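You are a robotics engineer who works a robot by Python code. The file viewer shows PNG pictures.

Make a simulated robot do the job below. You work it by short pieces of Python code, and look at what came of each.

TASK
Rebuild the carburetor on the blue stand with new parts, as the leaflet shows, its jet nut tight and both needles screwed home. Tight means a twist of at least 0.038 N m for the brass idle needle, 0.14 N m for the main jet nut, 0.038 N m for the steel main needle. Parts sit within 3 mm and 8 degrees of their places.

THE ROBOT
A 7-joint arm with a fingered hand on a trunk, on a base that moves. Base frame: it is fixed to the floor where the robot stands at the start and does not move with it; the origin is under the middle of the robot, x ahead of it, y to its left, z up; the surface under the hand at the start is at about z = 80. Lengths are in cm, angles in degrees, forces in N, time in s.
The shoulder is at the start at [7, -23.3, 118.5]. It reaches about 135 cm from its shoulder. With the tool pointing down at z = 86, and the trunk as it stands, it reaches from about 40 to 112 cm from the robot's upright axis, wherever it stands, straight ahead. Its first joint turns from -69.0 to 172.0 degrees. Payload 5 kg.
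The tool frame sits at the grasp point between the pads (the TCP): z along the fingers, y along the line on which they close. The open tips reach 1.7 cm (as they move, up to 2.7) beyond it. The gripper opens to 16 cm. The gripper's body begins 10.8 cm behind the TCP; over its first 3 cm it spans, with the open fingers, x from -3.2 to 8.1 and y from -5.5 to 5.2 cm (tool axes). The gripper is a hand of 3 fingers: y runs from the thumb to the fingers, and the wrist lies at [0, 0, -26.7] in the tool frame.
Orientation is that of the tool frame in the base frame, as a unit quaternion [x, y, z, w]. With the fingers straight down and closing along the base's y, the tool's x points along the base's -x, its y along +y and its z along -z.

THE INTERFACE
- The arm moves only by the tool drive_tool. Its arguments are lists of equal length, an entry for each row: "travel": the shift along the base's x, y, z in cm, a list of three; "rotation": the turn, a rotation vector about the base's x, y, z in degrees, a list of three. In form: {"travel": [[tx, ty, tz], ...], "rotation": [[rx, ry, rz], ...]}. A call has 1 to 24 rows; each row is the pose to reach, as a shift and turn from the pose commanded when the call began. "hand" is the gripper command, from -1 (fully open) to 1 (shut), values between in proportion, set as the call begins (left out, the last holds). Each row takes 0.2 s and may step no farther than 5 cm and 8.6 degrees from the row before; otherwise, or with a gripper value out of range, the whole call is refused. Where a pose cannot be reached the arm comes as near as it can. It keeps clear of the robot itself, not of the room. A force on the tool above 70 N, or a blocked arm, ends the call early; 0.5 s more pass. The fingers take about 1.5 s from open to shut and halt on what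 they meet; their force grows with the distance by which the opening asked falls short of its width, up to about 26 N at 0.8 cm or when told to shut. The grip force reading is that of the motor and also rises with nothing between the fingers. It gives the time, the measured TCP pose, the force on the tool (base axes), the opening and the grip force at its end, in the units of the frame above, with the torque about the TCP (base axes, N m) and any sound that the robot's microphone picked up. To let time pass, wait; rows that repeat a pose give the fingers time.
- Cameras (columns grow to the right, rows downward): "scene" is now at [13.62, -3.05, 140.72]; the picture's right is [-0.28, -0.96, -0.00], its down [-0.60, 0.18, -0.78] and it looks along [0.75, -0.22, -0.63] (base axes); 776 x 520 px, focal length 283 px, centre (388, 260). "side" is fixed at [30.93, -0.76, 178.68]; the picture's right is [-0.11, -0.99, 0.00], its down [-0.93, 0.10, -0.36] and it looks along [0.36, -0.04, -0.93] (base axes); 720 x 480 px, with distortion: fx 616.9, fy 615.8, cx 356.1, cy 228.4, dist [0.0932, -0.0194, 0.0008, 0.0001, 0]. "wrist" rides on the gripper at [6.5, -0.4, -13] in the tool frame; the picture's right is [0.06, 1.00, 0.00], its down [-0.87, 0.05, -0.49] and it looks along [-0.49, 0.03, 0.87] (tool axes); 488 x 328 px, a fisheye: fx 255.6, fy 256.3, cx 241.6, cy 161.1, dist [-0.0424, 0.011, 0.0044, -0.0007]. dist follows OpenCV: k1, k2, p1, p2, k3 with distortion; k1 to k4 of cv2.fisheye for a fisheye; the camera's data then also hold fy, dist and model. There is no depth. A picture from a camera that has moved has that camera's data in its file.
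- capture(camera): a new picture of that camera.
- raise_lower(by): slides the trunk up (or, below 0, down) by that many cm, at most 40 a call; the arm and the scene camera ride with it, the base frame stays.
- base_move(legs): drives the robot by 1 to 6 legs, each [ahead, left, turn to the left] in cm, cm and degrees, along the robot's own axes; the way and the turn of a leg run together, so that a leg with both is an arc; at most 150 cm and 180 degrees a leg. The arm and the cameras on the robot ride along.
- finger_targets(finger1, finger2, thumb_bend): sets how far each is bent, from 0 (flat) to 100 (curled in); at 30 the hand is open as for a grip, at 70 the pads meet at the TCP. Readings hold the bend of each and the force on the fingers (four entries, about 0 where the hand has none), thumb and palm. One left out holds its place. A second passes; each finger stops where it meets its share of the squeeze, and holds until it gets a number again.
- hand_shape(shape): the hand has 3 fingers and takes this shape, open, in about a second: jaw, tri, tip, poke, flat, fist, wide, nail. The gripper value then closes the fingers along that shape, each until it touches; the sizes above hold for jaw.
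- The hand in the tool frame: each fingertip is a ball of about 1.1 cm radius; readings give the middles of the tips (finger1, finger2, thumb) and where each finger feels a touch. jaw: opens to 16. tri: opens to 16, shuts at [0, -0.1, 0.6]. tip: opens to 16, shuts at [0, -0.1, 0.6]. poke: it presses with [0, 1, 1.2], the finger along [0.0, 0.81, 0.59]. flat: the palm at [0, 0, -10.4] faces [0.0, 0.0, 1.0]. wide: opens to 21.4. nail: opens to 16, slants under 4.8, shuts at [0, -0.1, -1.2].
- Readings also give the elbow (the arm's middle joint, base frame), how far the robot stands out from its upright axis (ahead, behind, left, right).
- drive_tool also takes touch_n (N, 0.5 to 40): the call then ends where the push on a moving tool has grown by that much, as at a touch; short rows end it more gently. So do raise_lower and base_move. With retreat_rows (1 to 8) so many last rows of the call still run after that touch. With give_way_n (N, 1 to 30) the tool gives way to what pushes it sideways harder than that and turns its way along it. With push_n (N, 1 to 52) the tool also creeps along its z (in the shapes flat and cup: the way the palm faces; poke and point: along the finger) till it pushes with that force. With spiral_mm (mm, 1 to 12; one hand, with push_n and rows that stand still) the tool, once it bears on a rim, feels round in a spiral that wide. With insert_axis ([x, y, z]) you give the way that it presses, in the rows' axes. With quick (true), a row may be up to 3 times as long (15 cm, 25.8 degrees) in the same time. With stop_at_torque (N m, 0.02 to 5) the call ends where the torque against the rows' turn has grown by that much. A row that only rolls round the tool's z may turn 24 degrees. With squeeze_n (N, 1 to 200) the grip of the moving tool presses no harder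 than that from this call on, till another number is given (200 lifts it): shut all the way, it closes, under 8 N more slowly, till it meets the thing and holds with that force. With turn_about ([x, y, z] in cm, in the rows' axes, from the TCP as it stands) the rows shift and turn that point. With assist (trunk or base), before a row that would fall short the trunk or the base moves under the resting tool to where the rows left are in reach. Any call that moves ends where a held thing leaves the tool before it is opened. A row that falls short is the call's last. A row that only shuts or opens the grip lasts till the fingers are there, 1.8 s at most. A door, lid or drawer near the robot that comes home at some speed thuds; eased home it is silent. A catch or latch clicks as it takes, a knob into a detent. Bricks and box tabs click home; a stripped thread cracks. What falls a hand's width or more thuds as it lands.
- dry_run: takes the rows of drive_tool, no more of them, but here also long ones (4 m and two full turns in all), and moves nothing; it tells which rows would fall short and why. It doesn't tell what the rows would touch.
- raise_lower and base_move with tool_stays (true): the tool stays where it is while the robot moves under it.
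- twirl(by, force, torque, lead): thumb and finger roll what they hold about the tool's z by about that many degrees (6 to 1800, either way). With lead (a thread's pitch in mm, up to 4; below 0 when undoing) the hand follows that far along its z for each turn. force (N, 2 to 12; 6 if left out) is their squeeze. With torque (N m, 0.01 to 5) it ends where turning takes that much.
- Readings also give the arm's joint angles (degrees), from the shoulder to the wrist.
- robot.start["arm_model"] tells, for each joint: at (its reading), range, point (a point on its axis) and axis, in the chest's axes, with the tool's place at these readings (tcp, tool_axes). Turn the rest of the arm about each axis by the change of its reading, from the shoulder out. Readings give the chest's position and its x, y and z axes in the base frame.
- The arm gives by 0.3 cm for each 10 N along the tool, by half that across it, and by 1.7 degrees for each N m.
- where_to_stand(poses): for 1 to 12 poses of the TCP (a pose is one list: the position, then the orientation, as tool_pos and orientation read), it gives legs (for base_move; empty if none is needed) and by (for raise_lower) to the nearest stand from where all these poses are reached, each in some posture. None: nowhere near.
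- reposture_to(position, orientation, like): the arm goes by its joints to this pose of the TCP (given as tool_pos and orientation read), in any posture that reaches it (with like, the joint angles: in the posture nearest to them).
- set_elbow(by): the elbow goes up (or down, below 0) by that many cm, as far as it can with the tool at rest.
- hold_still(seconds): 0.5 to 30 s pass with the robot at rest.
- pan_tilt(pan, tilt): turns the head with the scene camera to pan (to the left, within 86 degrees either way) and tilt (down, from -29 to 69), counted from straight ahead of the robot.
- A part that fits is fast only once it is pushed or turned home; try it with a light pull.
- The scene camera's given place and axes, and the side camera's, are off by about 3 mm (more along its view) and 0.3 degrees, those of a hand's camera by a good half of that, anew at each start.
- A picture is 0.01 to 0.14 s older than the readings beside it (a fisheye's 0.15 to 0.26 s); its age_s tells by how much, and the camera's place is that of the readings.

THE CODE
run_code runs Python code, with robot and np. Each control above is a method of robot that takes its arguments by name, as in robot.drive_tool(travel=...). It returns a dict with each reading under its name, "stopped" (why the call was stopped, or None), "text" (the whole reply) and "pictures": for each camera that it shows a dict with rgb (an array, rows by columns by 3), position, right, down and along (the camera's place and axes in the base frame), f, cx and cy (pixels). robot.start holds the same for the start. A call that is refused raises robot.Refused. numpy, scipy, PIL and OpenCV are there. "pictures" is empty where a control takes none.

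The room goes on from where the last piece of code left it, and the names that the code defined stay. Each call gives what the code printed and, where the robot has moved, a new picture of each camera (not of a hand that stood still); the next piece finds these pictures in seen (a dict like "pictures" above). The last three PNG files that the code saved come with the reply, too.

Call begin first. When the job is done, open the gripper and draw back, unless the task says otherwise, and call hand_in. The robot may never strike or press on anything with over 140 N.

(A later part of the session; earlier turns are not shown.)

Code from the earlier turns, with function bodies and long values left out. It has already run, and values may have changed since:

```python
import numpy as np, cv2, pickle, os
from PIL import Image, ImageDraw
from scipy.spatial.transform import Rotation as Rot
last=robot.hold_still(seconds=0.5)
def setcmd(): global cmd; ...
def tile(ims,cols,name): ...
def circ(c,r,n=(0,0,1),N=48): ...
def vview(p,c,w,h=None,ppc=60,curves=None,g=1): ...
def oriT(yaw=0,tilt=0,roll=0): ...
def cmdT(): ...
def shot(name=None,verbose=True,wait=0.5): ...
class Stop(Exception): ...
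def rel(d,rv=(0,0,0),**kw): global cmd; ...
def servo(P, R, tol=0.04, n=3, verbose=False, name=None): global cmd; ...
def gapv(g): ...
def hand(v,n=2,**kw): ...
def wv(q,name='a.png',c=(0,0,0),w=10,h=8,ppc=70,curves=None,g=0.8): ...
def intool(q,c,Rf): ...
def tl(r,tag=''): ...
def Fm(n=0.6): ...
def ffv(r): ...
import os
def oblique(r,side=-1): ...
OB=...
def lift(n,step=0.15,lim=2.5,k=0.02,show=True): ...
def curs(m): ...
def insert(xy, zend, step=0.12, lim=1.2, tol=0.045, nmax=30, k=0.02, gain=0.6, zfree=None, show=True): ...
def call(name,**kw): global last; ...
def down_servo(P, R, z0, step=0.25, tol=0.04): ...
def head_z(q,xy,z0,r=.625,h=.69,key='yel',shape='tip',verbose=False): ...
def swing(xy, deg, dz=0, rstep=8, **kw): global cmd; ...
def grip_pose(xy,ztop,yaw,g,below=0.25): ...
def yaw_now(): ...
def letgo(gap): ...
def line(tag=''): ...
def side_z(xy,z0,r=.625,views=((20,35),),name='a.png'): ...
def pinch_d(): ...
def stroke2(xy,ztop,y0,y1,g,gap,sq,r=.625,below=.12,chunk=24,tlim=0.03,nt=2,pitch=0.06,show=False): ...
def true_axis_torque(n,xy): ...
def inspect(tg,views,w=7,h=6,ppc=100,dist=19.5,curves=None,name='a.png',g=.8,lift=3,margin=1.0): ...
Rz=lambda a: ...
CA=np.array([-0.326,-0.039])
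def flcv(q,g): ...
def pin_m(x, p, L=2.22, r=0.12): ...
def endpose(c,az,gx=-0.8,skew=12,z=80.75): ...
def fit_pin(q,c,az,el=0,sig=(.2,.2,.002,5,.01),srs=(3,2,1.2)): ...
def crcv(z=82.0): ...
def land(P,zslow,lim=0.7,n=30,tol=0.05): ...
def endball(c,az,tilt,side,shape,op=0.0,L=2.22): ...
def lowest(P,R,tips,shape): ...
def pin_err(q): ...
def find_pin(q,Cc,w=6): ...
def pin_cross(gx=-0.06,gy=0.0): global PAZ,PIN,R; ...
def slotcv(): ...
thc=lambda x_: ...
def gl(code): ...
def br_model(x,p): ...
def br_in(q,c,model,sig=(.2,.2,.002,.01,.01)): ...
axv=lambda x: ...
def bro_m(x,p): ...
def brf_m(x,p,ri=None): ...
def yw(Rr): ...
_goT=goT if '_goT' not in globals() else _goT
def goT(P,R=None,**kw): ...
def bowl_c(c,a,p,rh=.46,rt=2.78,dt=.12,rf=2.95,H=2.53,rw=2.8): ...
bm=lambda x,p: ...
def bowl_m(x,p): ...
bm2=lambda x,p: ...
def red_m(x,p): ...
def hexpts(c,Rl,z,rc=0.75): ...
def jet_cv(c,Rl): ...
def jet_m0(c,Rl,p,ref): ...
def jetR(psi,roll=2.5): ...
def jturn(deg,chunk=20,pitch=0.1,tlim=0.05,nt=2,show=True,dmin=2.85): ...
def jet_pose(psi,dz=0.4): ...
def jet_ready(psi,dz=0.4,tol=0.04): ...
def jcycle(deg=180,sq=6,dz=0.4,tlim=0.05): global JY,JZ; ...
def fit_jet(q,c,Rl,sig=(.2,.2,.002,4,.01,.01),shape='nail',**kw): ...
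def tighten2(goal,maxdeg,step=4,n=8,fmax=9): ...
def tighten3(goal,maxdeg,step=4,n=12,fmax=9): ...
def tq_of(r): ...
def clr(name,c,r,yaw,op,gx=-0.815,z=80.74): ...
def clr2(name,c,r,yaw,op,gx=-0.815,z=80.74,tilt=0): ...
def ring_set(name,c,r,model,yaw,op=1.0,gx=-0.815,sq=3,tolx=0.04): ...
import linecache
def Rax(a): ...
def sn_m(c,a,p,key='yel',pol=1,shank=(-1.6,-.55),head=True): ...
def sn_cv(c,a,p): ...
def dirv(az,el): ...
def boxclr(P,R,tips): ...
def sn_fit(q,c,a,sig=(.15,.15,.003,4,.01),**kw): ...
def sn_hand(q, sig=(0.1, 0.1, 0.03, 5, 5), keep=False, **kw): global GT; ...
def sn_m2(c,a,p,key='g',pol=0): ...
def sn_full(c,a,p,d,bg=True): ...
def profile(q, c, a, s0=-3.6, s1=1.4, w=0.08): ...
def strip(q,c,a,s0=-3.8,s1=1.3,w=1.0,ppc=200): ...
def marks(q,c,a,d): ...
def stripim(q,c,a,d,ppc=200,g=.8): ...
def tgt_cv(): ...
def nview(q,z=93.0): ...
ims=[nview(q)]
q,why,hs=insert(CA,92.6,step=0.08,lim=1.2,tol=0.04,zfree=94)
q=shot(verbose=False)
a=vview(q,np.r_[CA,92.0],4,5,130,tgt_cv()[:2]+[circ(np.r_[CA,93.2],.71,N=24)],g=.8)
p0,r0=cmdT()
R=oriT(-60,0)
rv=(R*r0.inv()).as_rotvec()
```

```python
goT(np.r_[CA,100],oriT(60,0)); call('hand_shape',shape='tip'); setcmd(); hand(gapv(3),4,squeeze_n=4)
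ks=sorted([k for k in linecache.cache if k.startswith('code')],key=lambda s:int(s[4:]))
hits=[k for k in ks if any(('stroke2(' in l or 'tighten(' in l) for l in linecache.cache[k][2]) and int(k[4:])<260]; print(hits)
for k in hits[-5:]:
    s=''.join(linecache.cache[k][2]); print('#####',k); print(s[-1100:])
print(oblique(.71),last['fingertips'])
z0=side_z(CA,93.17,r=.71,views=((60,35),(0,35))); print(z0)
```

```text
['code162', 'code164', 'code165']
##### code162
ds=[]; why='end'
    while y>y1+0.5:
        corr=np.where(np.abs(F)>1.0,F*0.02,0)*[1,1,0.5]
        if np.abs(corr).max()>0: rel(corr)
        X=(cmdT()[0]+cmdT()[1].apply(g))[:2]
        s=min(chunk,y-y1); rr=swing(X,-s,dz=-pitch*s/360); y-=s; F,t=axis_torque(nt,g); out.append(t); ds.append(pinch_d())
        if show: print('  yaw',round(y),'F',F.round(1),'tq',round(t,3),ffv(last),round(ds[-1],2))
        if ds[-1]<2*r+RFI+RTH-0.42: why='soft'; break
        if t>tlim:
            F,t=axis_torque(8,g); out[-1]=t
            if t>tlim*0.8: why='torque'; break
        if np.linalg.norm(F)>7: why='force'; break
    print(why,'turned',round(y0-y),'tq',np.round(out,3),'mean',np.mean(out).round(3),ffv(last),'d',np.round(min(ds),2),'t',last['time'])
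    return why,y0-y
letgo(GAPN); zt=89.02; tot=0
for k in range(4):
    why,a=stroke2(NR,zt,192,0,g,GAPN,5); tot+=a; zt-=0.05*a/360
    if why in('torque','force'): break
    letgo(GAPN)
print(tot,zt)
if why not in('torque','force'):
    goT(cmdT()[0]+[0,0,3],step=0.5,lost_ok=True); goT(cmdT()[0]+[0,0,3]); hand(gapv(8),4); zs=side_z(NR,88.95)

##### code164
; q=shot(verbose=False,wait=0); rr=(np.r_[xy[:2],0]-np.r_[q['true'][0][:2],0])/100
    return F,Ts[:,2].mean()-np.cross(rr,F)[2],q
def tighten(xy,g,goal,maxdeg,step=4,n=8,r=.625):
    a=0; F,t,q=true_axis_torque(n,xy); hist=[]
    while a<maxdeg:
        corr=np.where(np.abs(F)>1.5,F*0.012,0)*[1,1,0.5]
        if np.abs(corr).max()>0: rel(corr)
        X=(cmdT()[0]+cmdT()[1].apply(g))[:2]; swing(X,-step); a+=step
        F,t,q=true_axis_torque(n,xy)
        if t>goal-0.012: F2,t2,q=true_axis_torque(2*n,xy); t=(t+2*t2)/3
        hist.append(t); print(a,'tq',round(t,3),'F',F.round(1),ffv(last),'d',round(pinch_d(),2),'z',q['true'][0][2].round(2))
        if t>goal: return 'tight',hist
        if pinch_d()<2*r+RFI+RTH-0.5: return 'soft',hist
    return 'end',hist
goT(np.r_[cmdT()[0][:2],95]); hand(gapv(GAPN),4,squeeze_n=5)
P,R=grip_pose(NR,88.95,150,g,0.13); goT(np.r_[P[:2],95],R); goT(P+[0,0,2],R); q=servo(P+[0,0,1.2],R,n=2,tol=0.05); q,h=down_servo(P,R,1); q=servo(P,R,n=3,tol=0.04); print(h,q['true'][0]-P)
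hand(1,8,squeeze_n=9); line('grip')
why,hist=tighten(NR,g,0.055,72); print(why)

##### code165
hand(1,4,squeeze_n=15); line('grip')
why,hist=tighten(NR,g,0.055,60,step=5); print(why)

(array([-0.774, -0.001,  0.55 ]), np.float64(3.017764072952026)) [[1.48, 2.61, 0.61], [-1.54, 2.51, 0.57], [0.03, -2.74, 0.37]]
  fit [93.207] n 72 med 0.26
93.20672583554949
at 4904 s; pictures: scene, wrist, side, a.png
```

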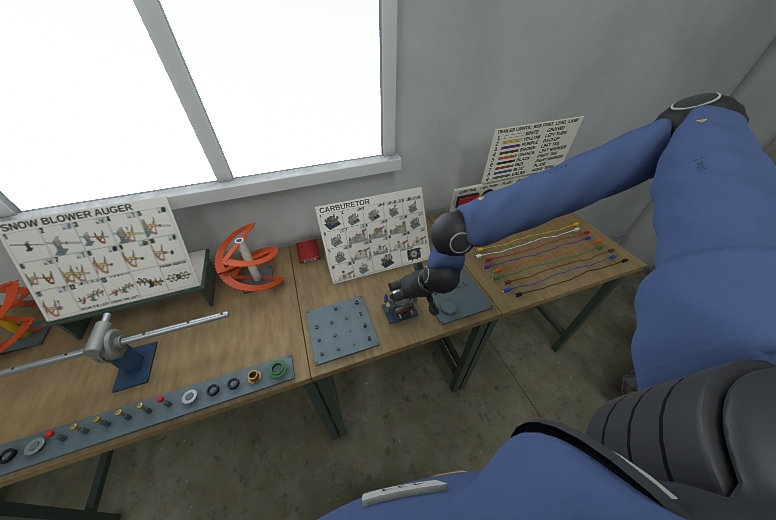

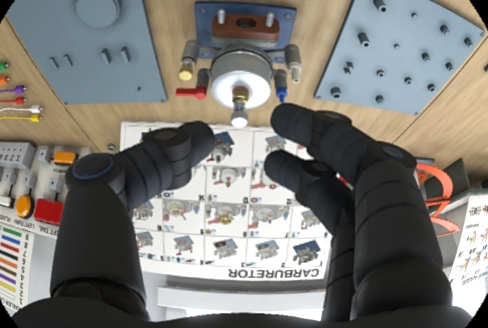

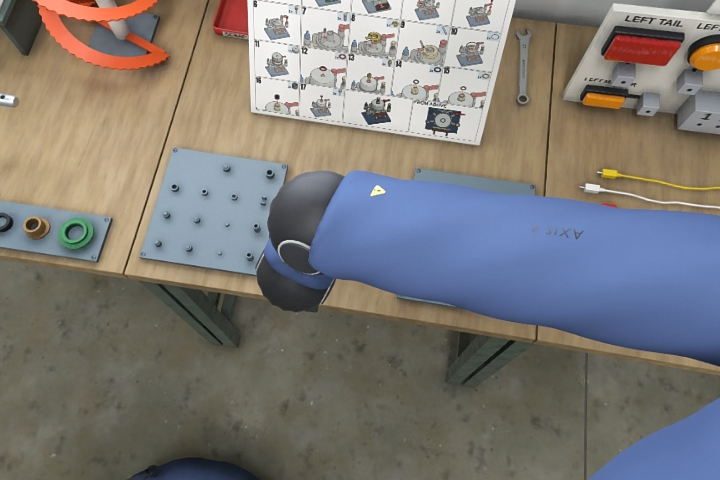

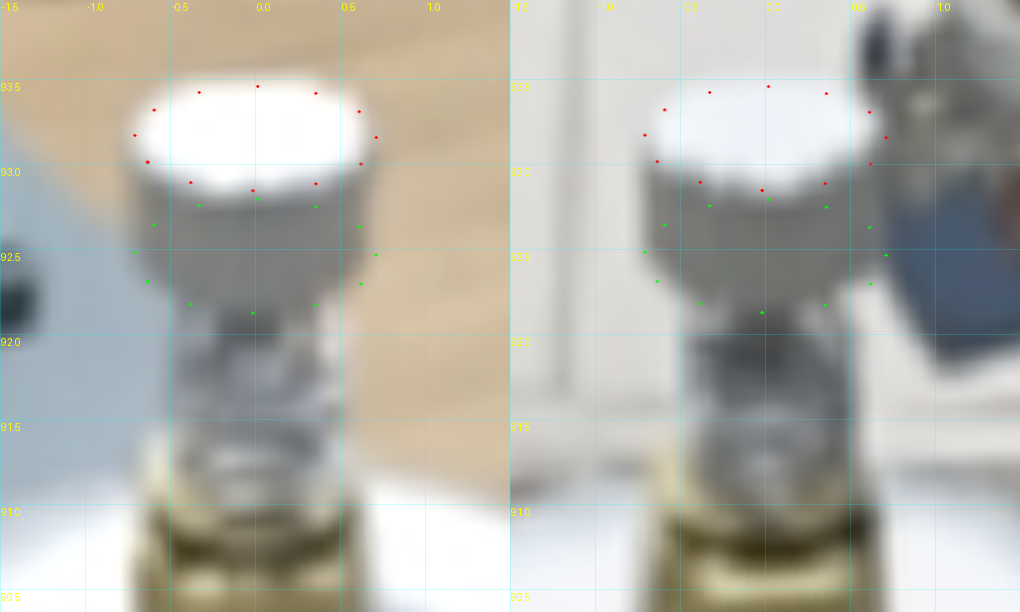

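```python
gS,dyS=oblique(.71); GAPS=1.65; zt=93.2; totS=0
goT(np.r_[cmdT()[0][:2],101],oriT(0,15)); goT(np.r_[CA,99],oriT(100,0)); hand(gapv(GAPS),4,squeeze_n=5)
P,R=grip_pose(CA,zt,192,gS,0.22); goT(P+[0,0,4],R); goT(P+[0,0,2.5],R); q=servo(P+[0,0,2.0],R,n=2,tol=0.05); q,h=down_servo(P,R,1); print(h,q['true'][0]-P)
if not h:
    for k in range(2):
        why,a=stroke2(CA,zt,192,0,gS,GAPS,5,r=.71,below=.22,pitch=.05,show=(k==0)); totS+=a; zt-=0.05*a/360
        if why!='end': break
        letgo(GAPS)
    q=shot(verbose=False); z_,m_=head_z(q,CA,zt,r=.70,key='g'); print(totS,zt,z_); wv(q,'a.png',c=(-.8,0,.4),w=5,h=4,ppc=120,curves=curs(m_),g=.9)
```

```text
False [-0.084 -0.021  0.021]
  yaw 168 F [1.1 0.8 0.7] tq 0.008 [0.1 3.7 4.9] 3.23
  yaw 144 F [ 2.1 -0.6 -0. ] tq -0.004 [0.1 3.3 5.2] 3.23
  yaw 120 F [ 2.  -0.9  0.3] tq -0.005 [0.1 2.8 4.6] 3.18
  yaw 96 F [ 2.5 -1.8 -0.1] tq -0.007 [0.  2.4 5.5] 3.18
  yaw 72 F [ 2.8 -2.3  1.9] tq 0.036 [0.  3.  6.5] 3.15
  yaw 48 F [ 1.1 -2.8  0.5] tq 0.006 [0.  2.7 6.2] 3.15
  yaw 24 F [-1.1 -2.1 -1. ] tq 0.011 [0.  2.9 5.2] 3.19
  yaw 0 F [-0.7 -2.2  0. ] tq -0.013 [0.  3.  5.7] 3.19
end turned 192 tq [ 0.008 -0.004 -0.005 -0.007  0.022  0.006  0.011 -0.013] mean 0.002 [0.  3.  5.7] d 3.15 t 4955.9
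end turned 192 tq [ 0.002  0.016 -0.004  0.004  0.027 -0.011  0.015  0.02 ] mean 0.009 [0.  2.8 4.3] d 3.1 t 4990.6
384 93.14666666666666 93.32190835562928
at 4993 s; pictures: scene, wrist, side, a.png
```

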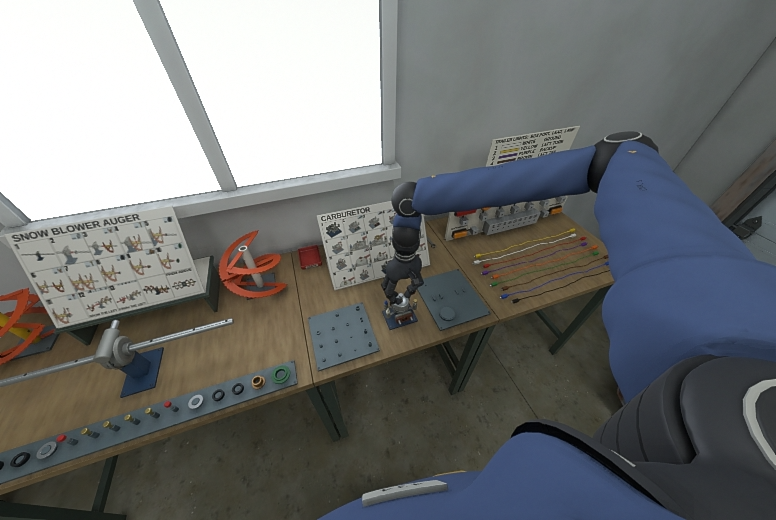

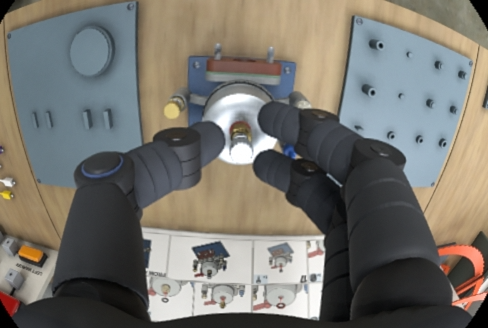

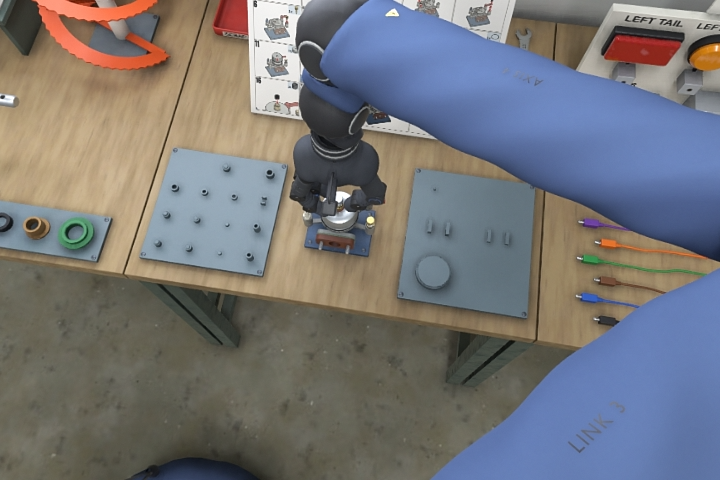

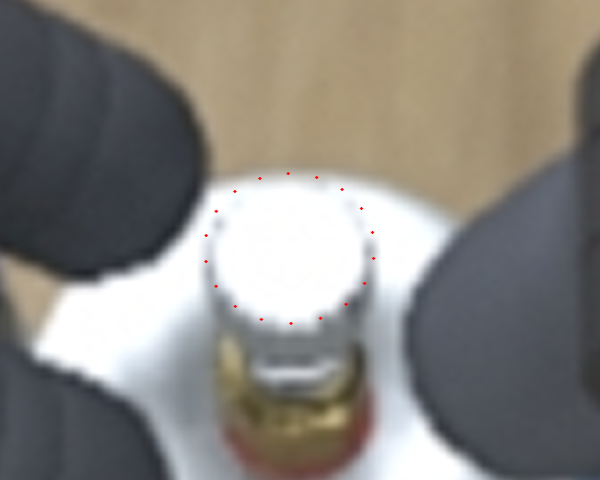

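```python
def strokes(n,sq=5,tlim=0.03):
    global zt,totS
    for k in range(n):
        why,a=stroke2(CA,zt,192,0,gS,GAPS,sq,r=.71,below=.22,pitch=.05,tlim=tlim); totS+=a; zt-=0.05*a/360
        if why!='end': return why
        letgo(GAPS)
    return why
def look_side(z):
    goT(cmdT()[0]+[0,0,2.5],step=0.5,lost_ok=True); goT(cmdT()[0]+[0,0,3]); hand(gapv(3),4)
    return side_z(CA,z,r=.71,views=((60,35),))
why=strokes(3); print(why,totS,zt)
if why=='end': print(look_side(zt))
```

```text
end turned 192 tq [ 0.002 -0.004  0.009  0.015  0.01   0.009  0.021  0.013] mean 0.01 [0.1 3.2 6.7] d 3.27 t 5030.7
end turned 192 tq [ 0.026  0.013  0.006 -0.022 -0.012 -0.004  0.026  0.007] mean 0.005 [0.1 2.3 3.9] d 3.27 t 5064.6
end turned 192 tq [ 0.016 -0.027 -0.01  -0.032 -0.011  0.025 -0.009 -0.011] mean -0.007 [0.1 3.7 4.8] d 3.14 t 5096.2
end 960 93.06666666666665
  fit [93.021] n 36 med 0.38
93.02092869793518
at 5107 s; pictures: scene, wrist, side, a.png
```

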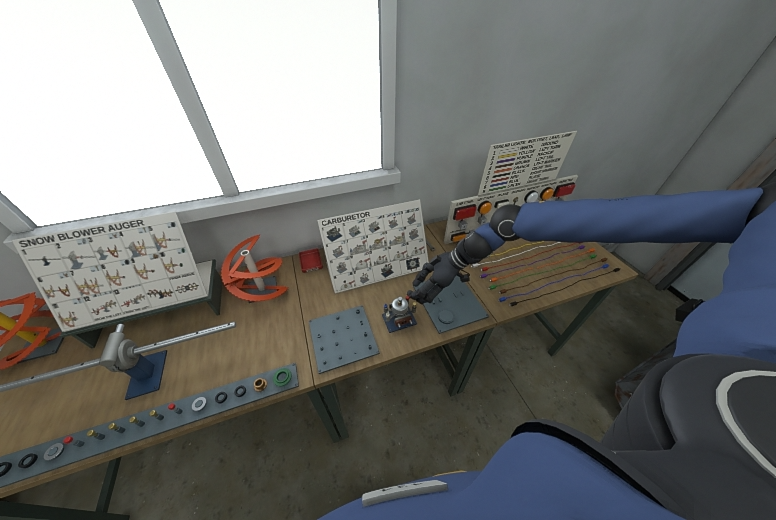

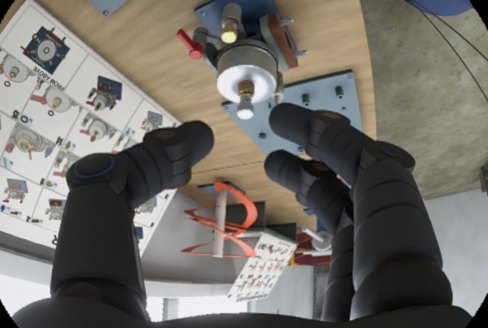

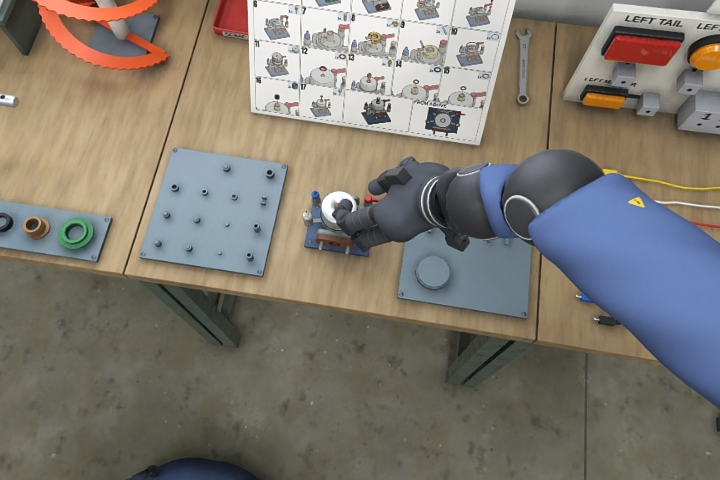

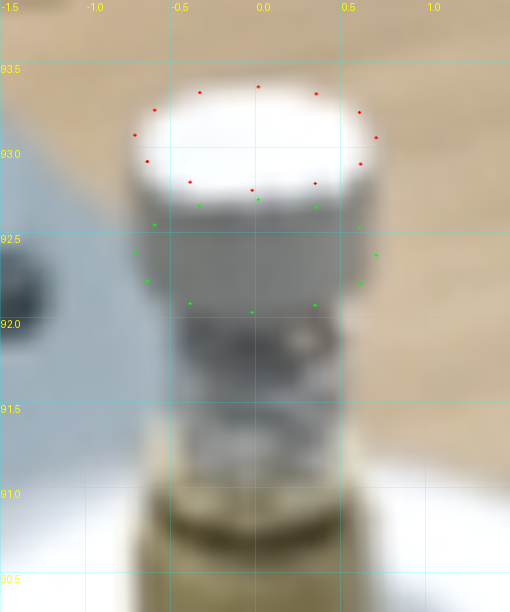

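```python
zt=93.04
def regrip_pos(yaw=192):
    goT(np.r_[cmdT()[0][:2],101],oriT(60,15)); goT(np.r_[CA,99],oriT(120,0)); hand(gapv(GAPS),4,squeeze_n=5)
    P,R=grip_pose(CA,zt,yaw,gS,0.22); goT(P+[0,0,4],R); goT(P+[0,0,2.5],R); q=servo(P+[0,0,2.0],R,n=2,tol=0.05); q,h=down_servo(P,R,1); print(h,q['true'][0]-P)
    if h: raise Stop('touch')
regrip_pos(); why=strokes(4); print(why,totS,zt)
```

```text
False [0.024 0.04  0.048]
end turned 192 tq [-0.009 -0.     0.024  0.012 -0.012  0.021 -0.016 -0.01 ] mean 0.001 [0.1 4.5 4.5] d 3.24 t 5152.2
end turned 192 tq [-0.008  0.027  0.021  0.004 -0.006 -0.005  0.006  0.021] mean 0.007 [0.  3.9 6.8] d 3.15 t 5189.6
end turned 192 tq [-0.013  0.004  0.009  0.03  -0.02   0.025 -0.006  0.011] mean 0.005 [0.  2.5 3.6] d 3.18 t 5230.6
end turned 192 tq [ 0.01   0.009 -0.009  0.019  0.016  0.01   0.018  0.021] mean 0.012 [0.  2.3 4.9] d 3.11 t 5263.6
end 1728 92.93333333333332
at 5265 s; pictures: scene, wrist, side
```

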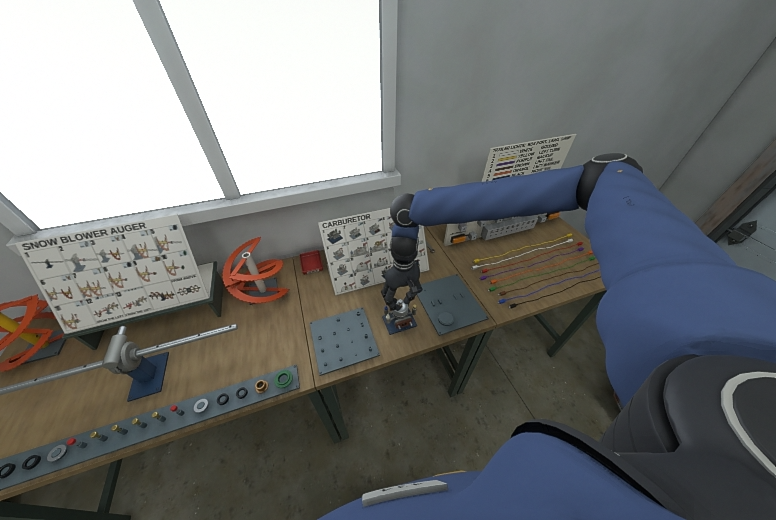

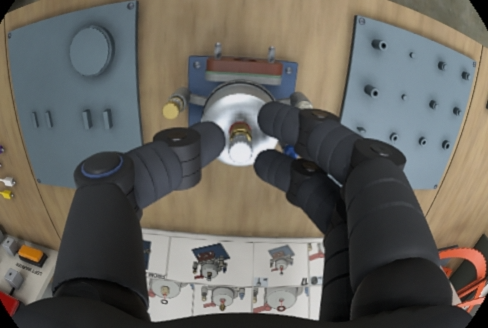

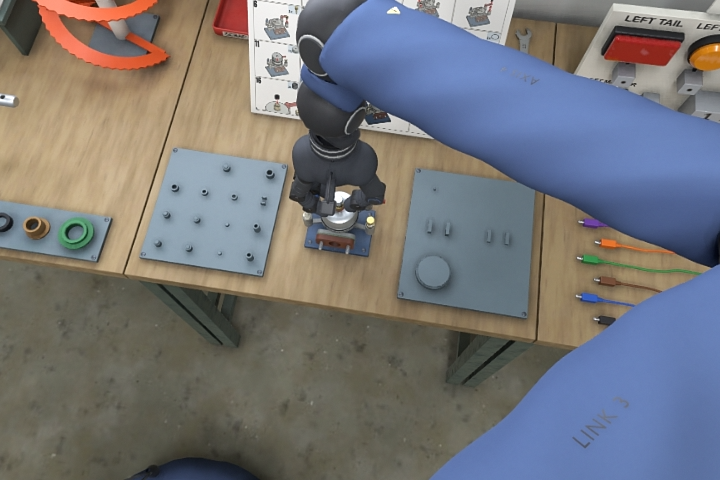

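```python
why,a=stroke2(CA,zt,192,0,gS,GAPS,10,r=.71,below=.25,pitch=.05,tlim=0.04,chunk=16,nt=4,show=True); totS+=a; zt-=0.05*a/360; print(why,totS,zt)
```

```text
yaw 176 F [-0.7  0.7 -0. ] tq 0.025 [0.1 3.4 3.9] 3.15
  yaw 160 F [ 3.2  2.8 -0. ] tq 0.019 [0.  5.1 9.4] 3.11
  yaw 144 F [-0.2  1.8 -0.2] tq -0.015 [0.  3.8 4.3] 3.18
  yaw 128 F [2.5 2.  0.1] tq 0.04 [0.  5.5 8.8] 3.01
  yaw 112 F [ 3.1  3.1 -0.1] tq 0.029 [0.1 5.2 8.6] 3.09
  yaw 96 F [4.9 3.6 0.9] tq 0.046 [0.1 5.4 9.8] 3.04
torque turned 96 tq [ 0.025  0.019 -0.015  0.04   0.029  0.039] mean 0.023 [0.  5.7 9.8] d 3.01 t 5300.3
torque 1824 92.91999999999999
at 5300 s; pictures: scene, wrist, side
```

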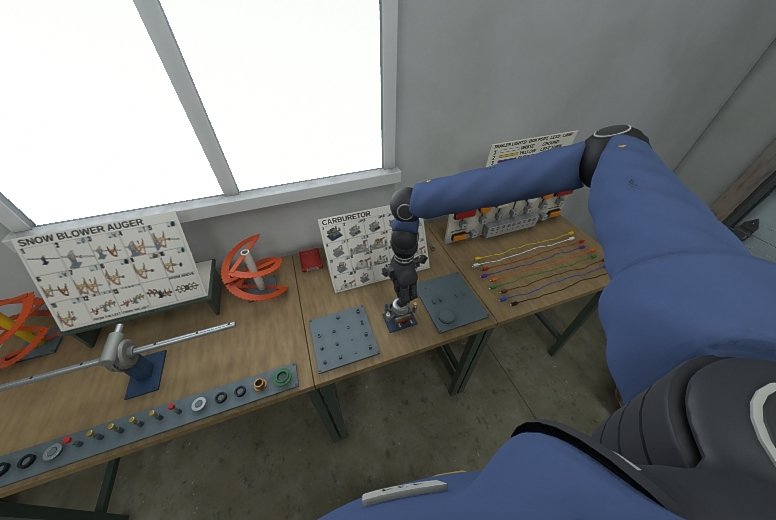

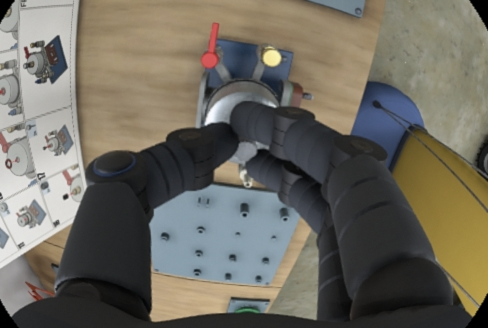

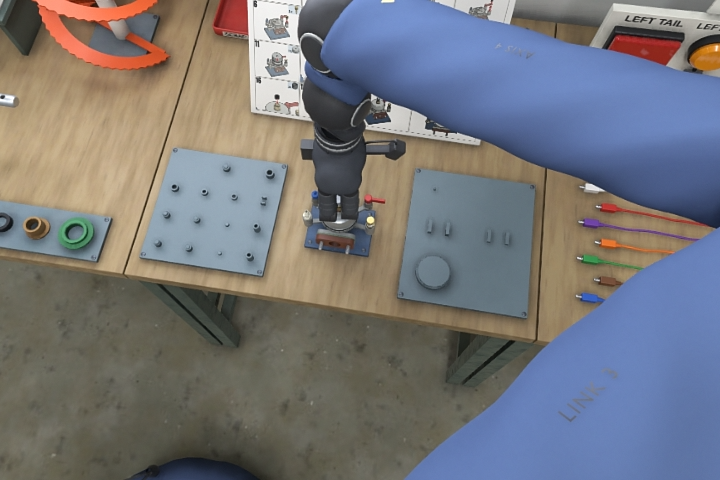

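```python
hand(1,3,squeeze_n=3); letgo(GAPS)
P,R=grip_pose(CA,zt,yaw_now(),gS,0.25); goT(P,R,lost_ok=True); rr=swing(CA,150-yaw_now())
P,R=grip_pose(CA,zt,150,gS,0.25); q=servo(P,R,n=4,tol=0.04); print(q['true'][0]-P)
hand(1,8,squeeze_n=6); line('grip'); hand(1,4,squeeze_n=15); line('grip')
def tighten4(goal,maxdeg,step=5,n=8):
    a=0; F,t,q=true_axis_torque(n,CA); hist=[]; print('start',round(t,3),F.round(1))
    while a<maxdeg:
        corr=np.where(np.abs(F)>1.5,F*0.012,0)*[1,1,0.5]
        if np.abs(corr).max()>0: rel(corr)
        X=(cmdT()[0]+cmdT()[1].apply(gS))[:2]; rr=swing(X,-step); a+=step
        td=np.array(rr['torque'])[2]-np.cross(Rot.from_quat(rr['orientation']).apply(gS)/100,rr['wrist_force'])[2]
        F,t,q=true_axis_torque(n,CA)
        if t>goal-0.012: F2,t2,q=true_axis_torque(n,CA); t=(t+t2)/2
        hist.append(t); print(a,'tq',round(t,3),'first',round(td,3),'F',F.round(1),ffv(last),'d',round(pinch_d(),2),'head in tool',intool(q,np.r_[CA,zt],Rz(0))[0].round(2),rr.get('heard') or '')
        if t>goal: return 'tight',hist
        if pinch_d()<2.8: return 'soft',hist
        if np.linalg.norm(F)>10: return 'force',hist
    return 'end',hist
why,hist=tighten4(0.055,50); print(why)
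```

```text
[0.004 0.034 0.011]
grip 5311.1 d 3.5 gf 3.7 [0.1 1.5 2.6] F [ 1.   1.4 -1.2] tz -0.03 [-1.53  1.54  0.57] [ 0.03 -1.59  0.47] [-0.97, 0.82, 0.6] [-0.53, -0.59, 0.51]
grip 5312.1 d 3.26 gf 14.5 [ 0.   7.4 11.2] F [ 1.8  3.7 -0.8] tz -0.04 [-1.53  1.54  0.57] [ 0.03 -1.32  0.39] [-1.11, 0.86, 0.64] [-0.43, -0.53, 0.38]
start 0.004 [ 1.9  2.8 -0. ]
5 tq 0.035 first 0.027 F [2.2 1.  0.8] [ 0.   9.2 12.6] d 3.16 head in tool [-0.8   0.12  0.3 ] 
10 tq 0.029 first 0.039 F [-1.2  0.5 -0.1] [0.  5.9 4.4] d 3.15 head in tool [-0.85  0.1   0.38] 
15 tq 0.035 first 0.001 F [2.2 0.3 0.6] [ 0.   8.9 12.6] d 3.14 head in tool [-0.83  0.14  0.31] 
20 tq 0.04 first 0.105 F [ 1.8  0.3 -0.1] [ 0.1  9.5 11.9] d 3.12 head in tool [-0.84  0.14  0.34] 
25 tq 0.043 first -0.002 F [2.1 0.9 0.7] [ 0.   9.6 12. ] d 3.12 head in tool [-0.85  0.15  0.3 ] 
30 tq 0.04 first 0.064 F [2.3 1.1 0.9] [ 0.   9.7 13.2] d 3.12 head in tool [-0.89  0.16  0.32] 
35 tq 0.037 first 0.076 F [ 2.1 -0.4  1.7] [ 0.   9.8 12.6] d 3.12 head in tool [-0.89  0.16  0.32] 
40 tq 0.042 first 0.053 F [ 0.5 -2.5  1.2] [ 0.  10.7 12.1] d 3.15 head in tool [-0.87  0.19  0.32] 
45 tq 0.049 first 0.055 F [-1.9 -1.4  0. ] [ 0.  11.1 10.1] d 3.15 head in tool [-0.92  0.21  0.34] 
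50 tq 0.036 first 0.062 F [-0.2 -2.3  0. ] [ 0.   9.7 11.1] d 3.15 head in tool [-0.86  0.2   0.39] 
end
at 5382 s; pictures: scene, wrist, side
```

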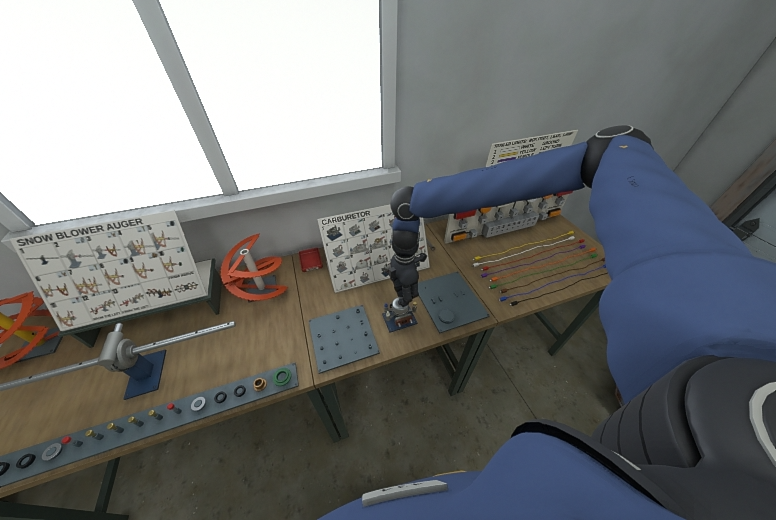

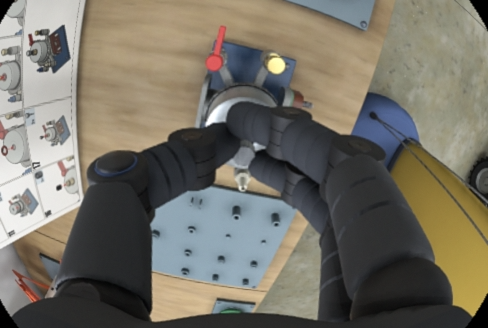

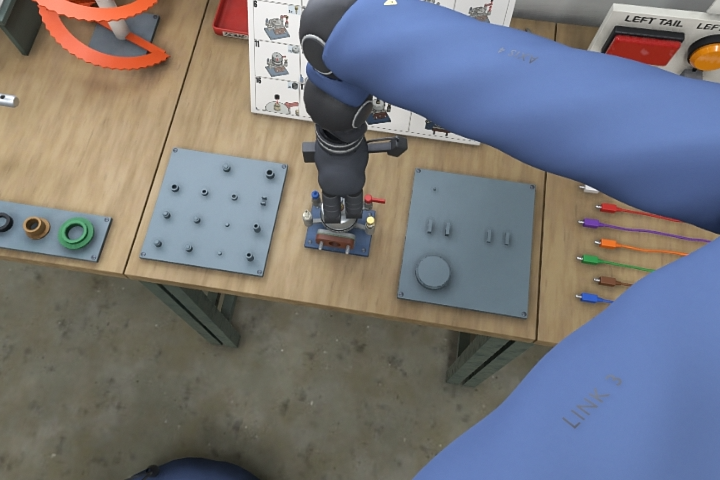

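```python
hand(1,4,squeeze_n=18); line('grip')
why,hist=tighten4(0.055,40,step=5); print(why,yaw_now())
```

```text
grip 5382.6 d 3.08 gf 17.8 [ 0.1 11.  13.2] F [-0.4 -1.5 -1.4] tz 0.06 [-1.53  1.49  0.59] [ 0.04 -1.16  0.44] [-1.08, 0.91, 0.57] [-0.34, -0.39, 0.45]
start 0.043 [-0.2 -2.4  0.1]
5 tq 0.028 first 0.06 F [ 0.4 -0.4 -0. ] [ 0.  11.1 13.2] d 3.05 head in tool [-0.88  0.17  0.36] 
10 tq 0.035 first 0.058 F [ 0.5 -1.  -0. ] [ 0.  11.2 14. ] d 3.05 head in tool [-0.83  0.2   0.36] 
15 tq 0.043 first 0.053 F [-1.4 -0.3 -0.1] [ 0.  11.8 13.1] d 3.05 head in tool [-0.81  0.21  0.36] 
20 tq 0.046 first 0.065 F [-1.5 -1.4  0.1] [ 0.1 11.7 13.5] d 3.05 head in tool [-0.79  0.21  0.35] 
25 tq 0.048 first 0.057 F [ 0.9 -2.4  0.7] [ 0.  11.1 15.5] d 3.05 head in tool [-0.79  0.2   0.35] 
30 tq 0.045 first 0.08 F [ 0.8 -2.2 -0.1] [ 0.1 11.  15.1] d 3.05 head in tool [-0.8   0.2   0.35] 
35 tq 0.06 first 0.115 F [1.1 0.6 1.5] [ 0.  12.  14.2] d 3.05 head in tool [-0.82  0.2   0.31] 
tight 65.0
at 5441 s; pictures: scene, wrist, side
```

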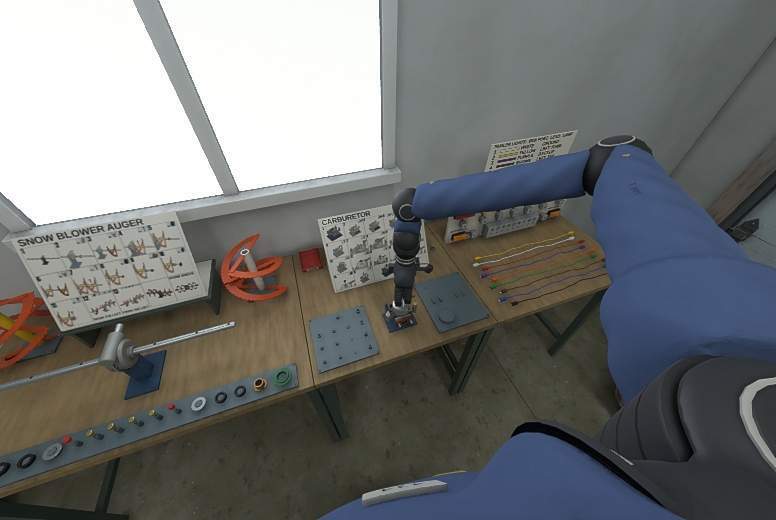

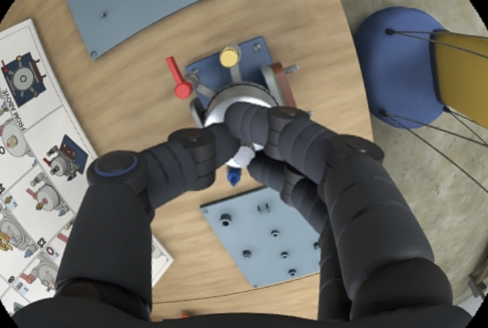

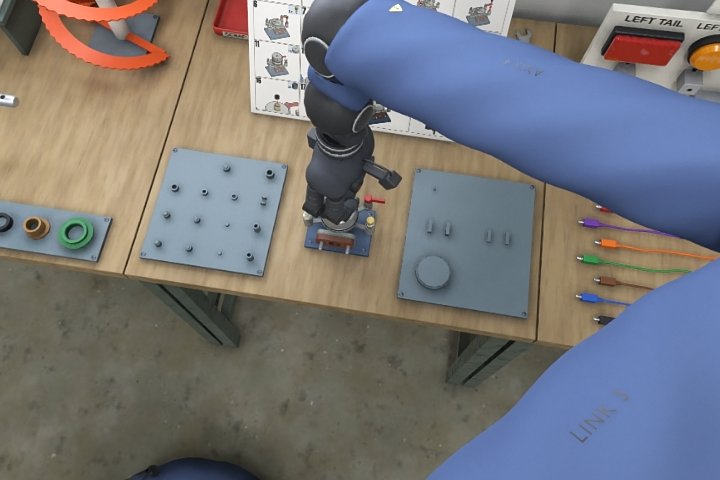

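```python
hand(1,3,squeeze_n=3); letgo(GAPS); tl(last)
print(look_side(92.92))
import shutil; shutil.copy('a.png','b.png')
hand(gapv(12),4)
qsF=inspect(np.r_[CA,87.5],[(0,30),(90,35),(180,30),(-70,30)],w=17,h=13,ppc=45,dist=24,name='c.png')
tile([vview(q_,np.r_[CA,87.5],17,15,45,None,g=.8)[::-1,::-1] for q_ in qsF],2,'c.png'); os.remove('a.png')
```

```text
t 5443.6 z 93.16 gap 1.51 gf 0.0 ff [0.1, 0.0, 0.0] touch None 
  fit [92.916] n 36 med 0.31
92.91553236678453
at 5478 s; pictures: scene, wrist, side, b.png, c.png
```

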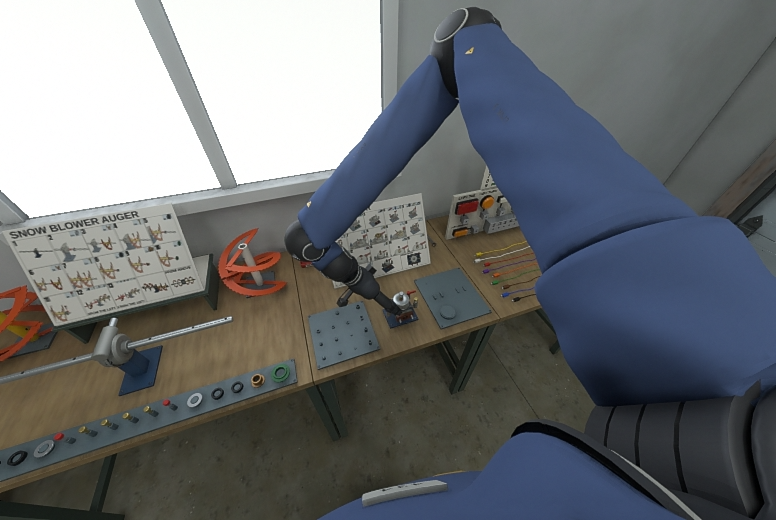

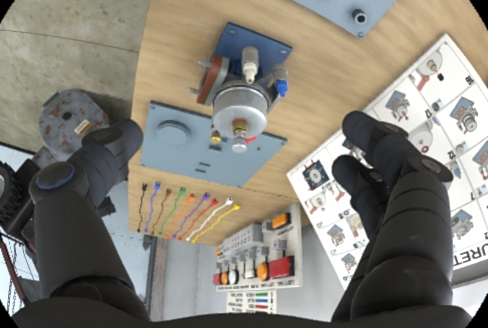

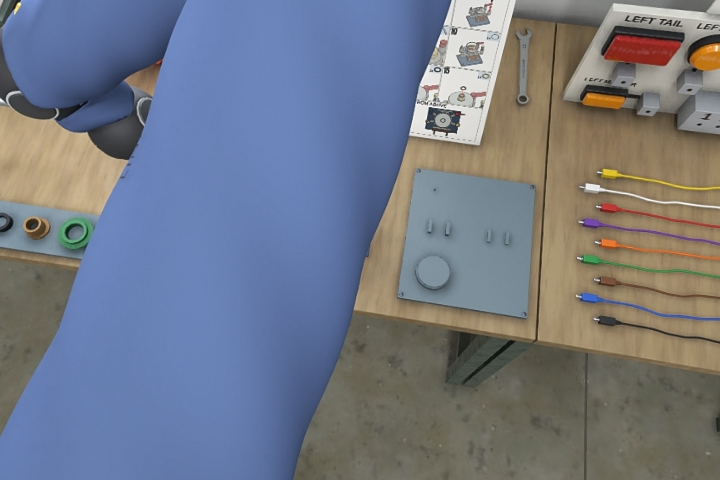

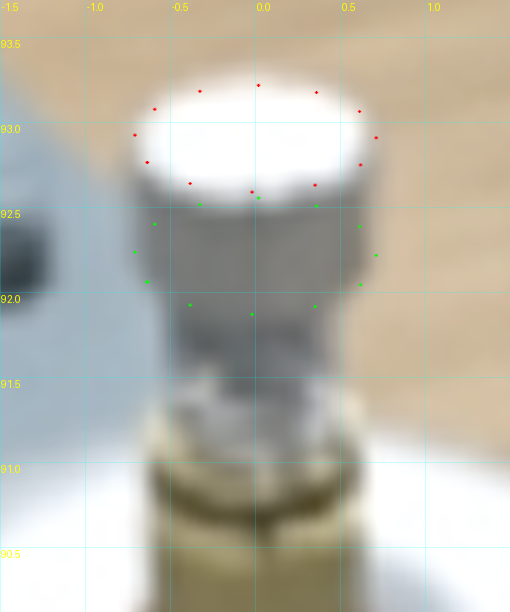

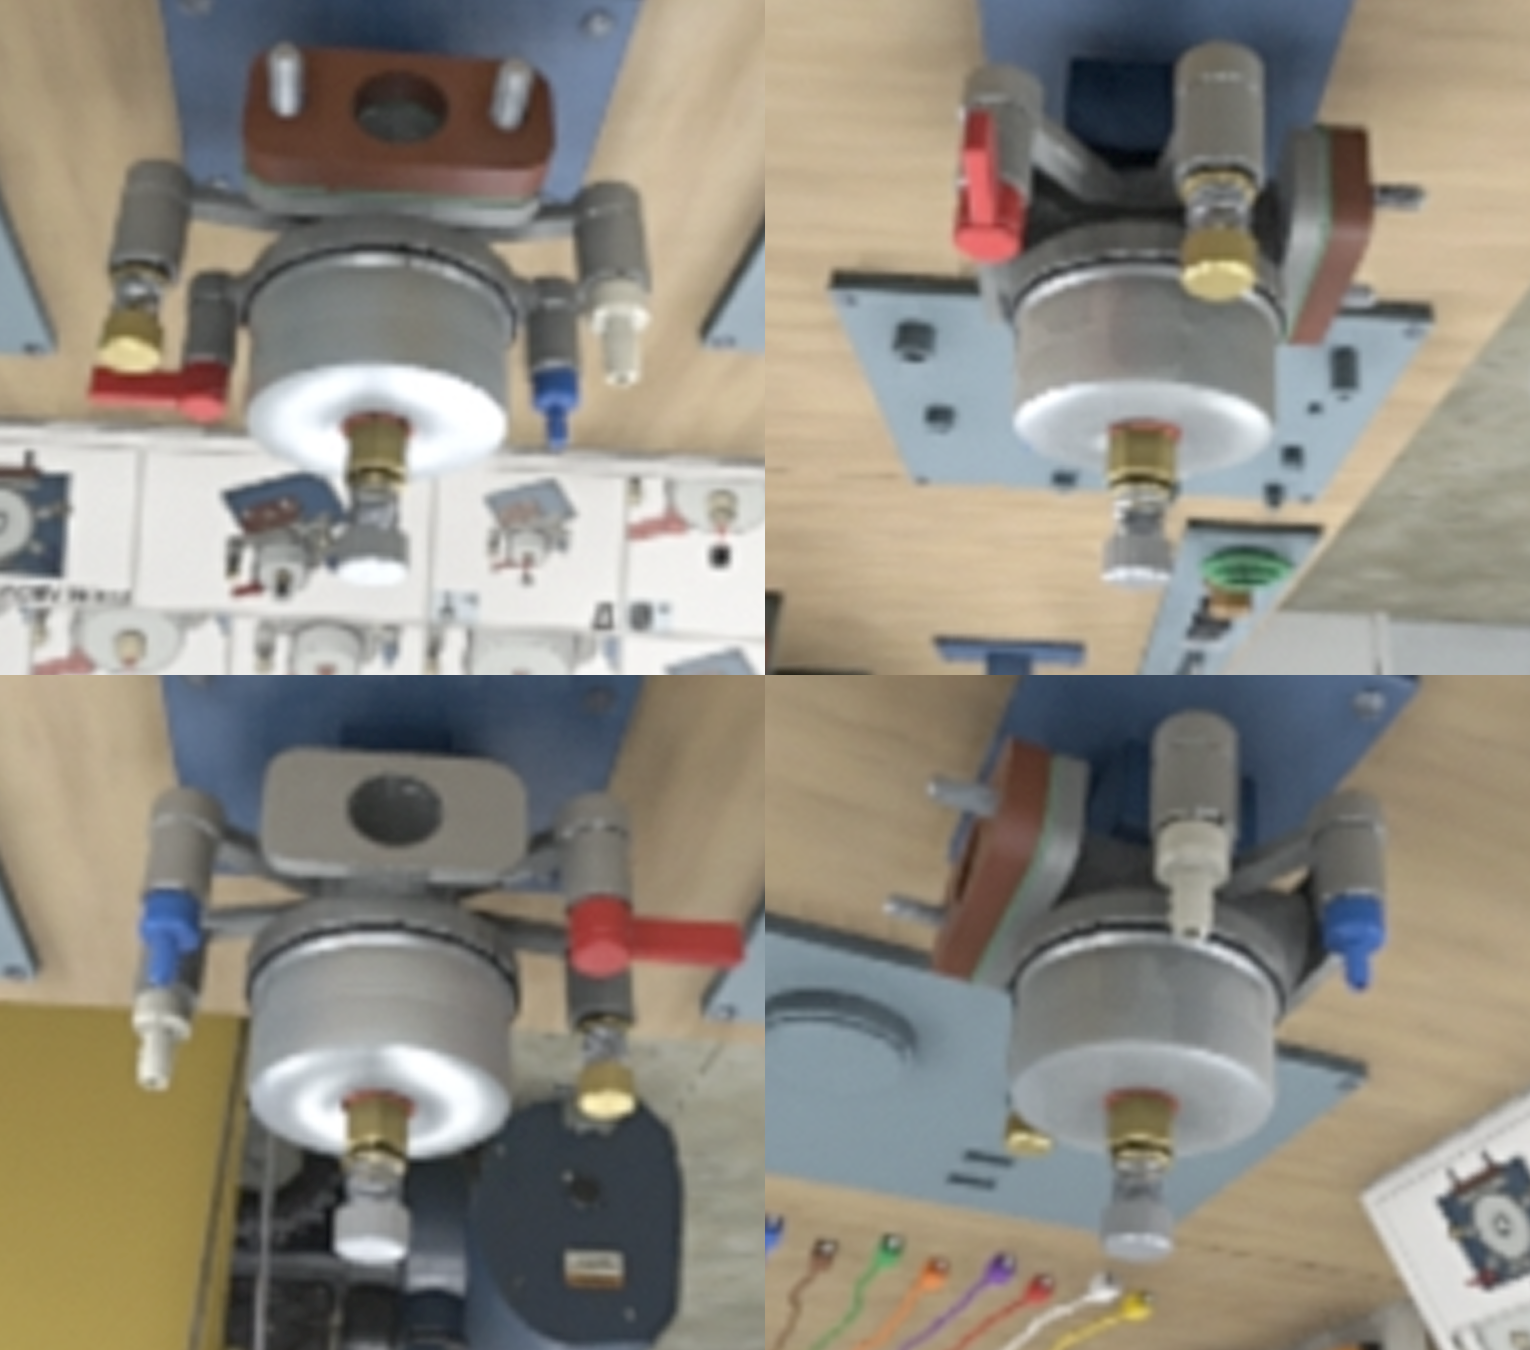

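```python
p0,r0=cmdT(); goT(np.r_[p0[:2],106],r0); goT(np.r_[-2,0,106],oriT(0,20))
goT(np.r_[3,-4,101],oriT(0,32)); q=shot(verbose=False); tl(last)
im=q['rgb']; Image.fromarray(im[::-1,::-1]).resize((1464,984),Image.LANCZOS).save('a.png')
goT(np.r_[-6,-6,108],oriT(0,10))
goT(np.r_[-14,-28,110],oriT(0,0)); hand(-1,8)
s=robot.capture(camera='side')['pictures']['side']['rgb']
Image.fromarray(s[80:290,240:500]).resize((1300,1050),Image.LANCZOS).save('b.png'); print(last['text'])
```

```text
t 5482.7 z 101.1 gap 11.9 gf 0.1 ff [0.0, 0.0, 0.1] touch None 
time: 5488.1
tool_pos: [49.13, -25.92, 110.12]
orientation: [0.13, 0.991, -0.002, -0.002]
wrist_force: [0.8, 0.1, -0.3]
mean force: [0.02, -0.02, -0.06]
torque: [0.0, 0.04, 0.02]
finger_gap: 15.93
gripper_force: 0.1
shape: tip
bend: [30.0, 30.0, 30.0]
finger forces: [0.0, 0.0, 0.0, 0.0, 0.0, 0.0]
fingertips: [[1.53, 9.02, 0.62], [-1.51, 9.08, 0.58], [-0.03, -9.2, 0.43]]
joint angles: [123.1, 80.5, -126.7, 121.4, -84.3, 2.0, 39.1]
elbow: [8.87, -38.41, 151.21]
joints allow a turn about the tool's z of: [130.0, -210.0]
trunk travel left (down, up): [-85.5, 8.5]
robot x, y, heading: [11.83, 42.14, -15.4]
stands out: [60.8, 28.0, 28.0, 88.1]
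chest position: [11.75, 41.2, 146.2]
chest axes: [[0.9647, -0.2632, -0.0026], [0.2632, 0.9647, 0.006], [0.001, -0.0065, 1.0]]
head pan, tilt: [-20.0, 45.0]
at 5488 s; pictures: scene, wrist, side, a.png, b.png
```

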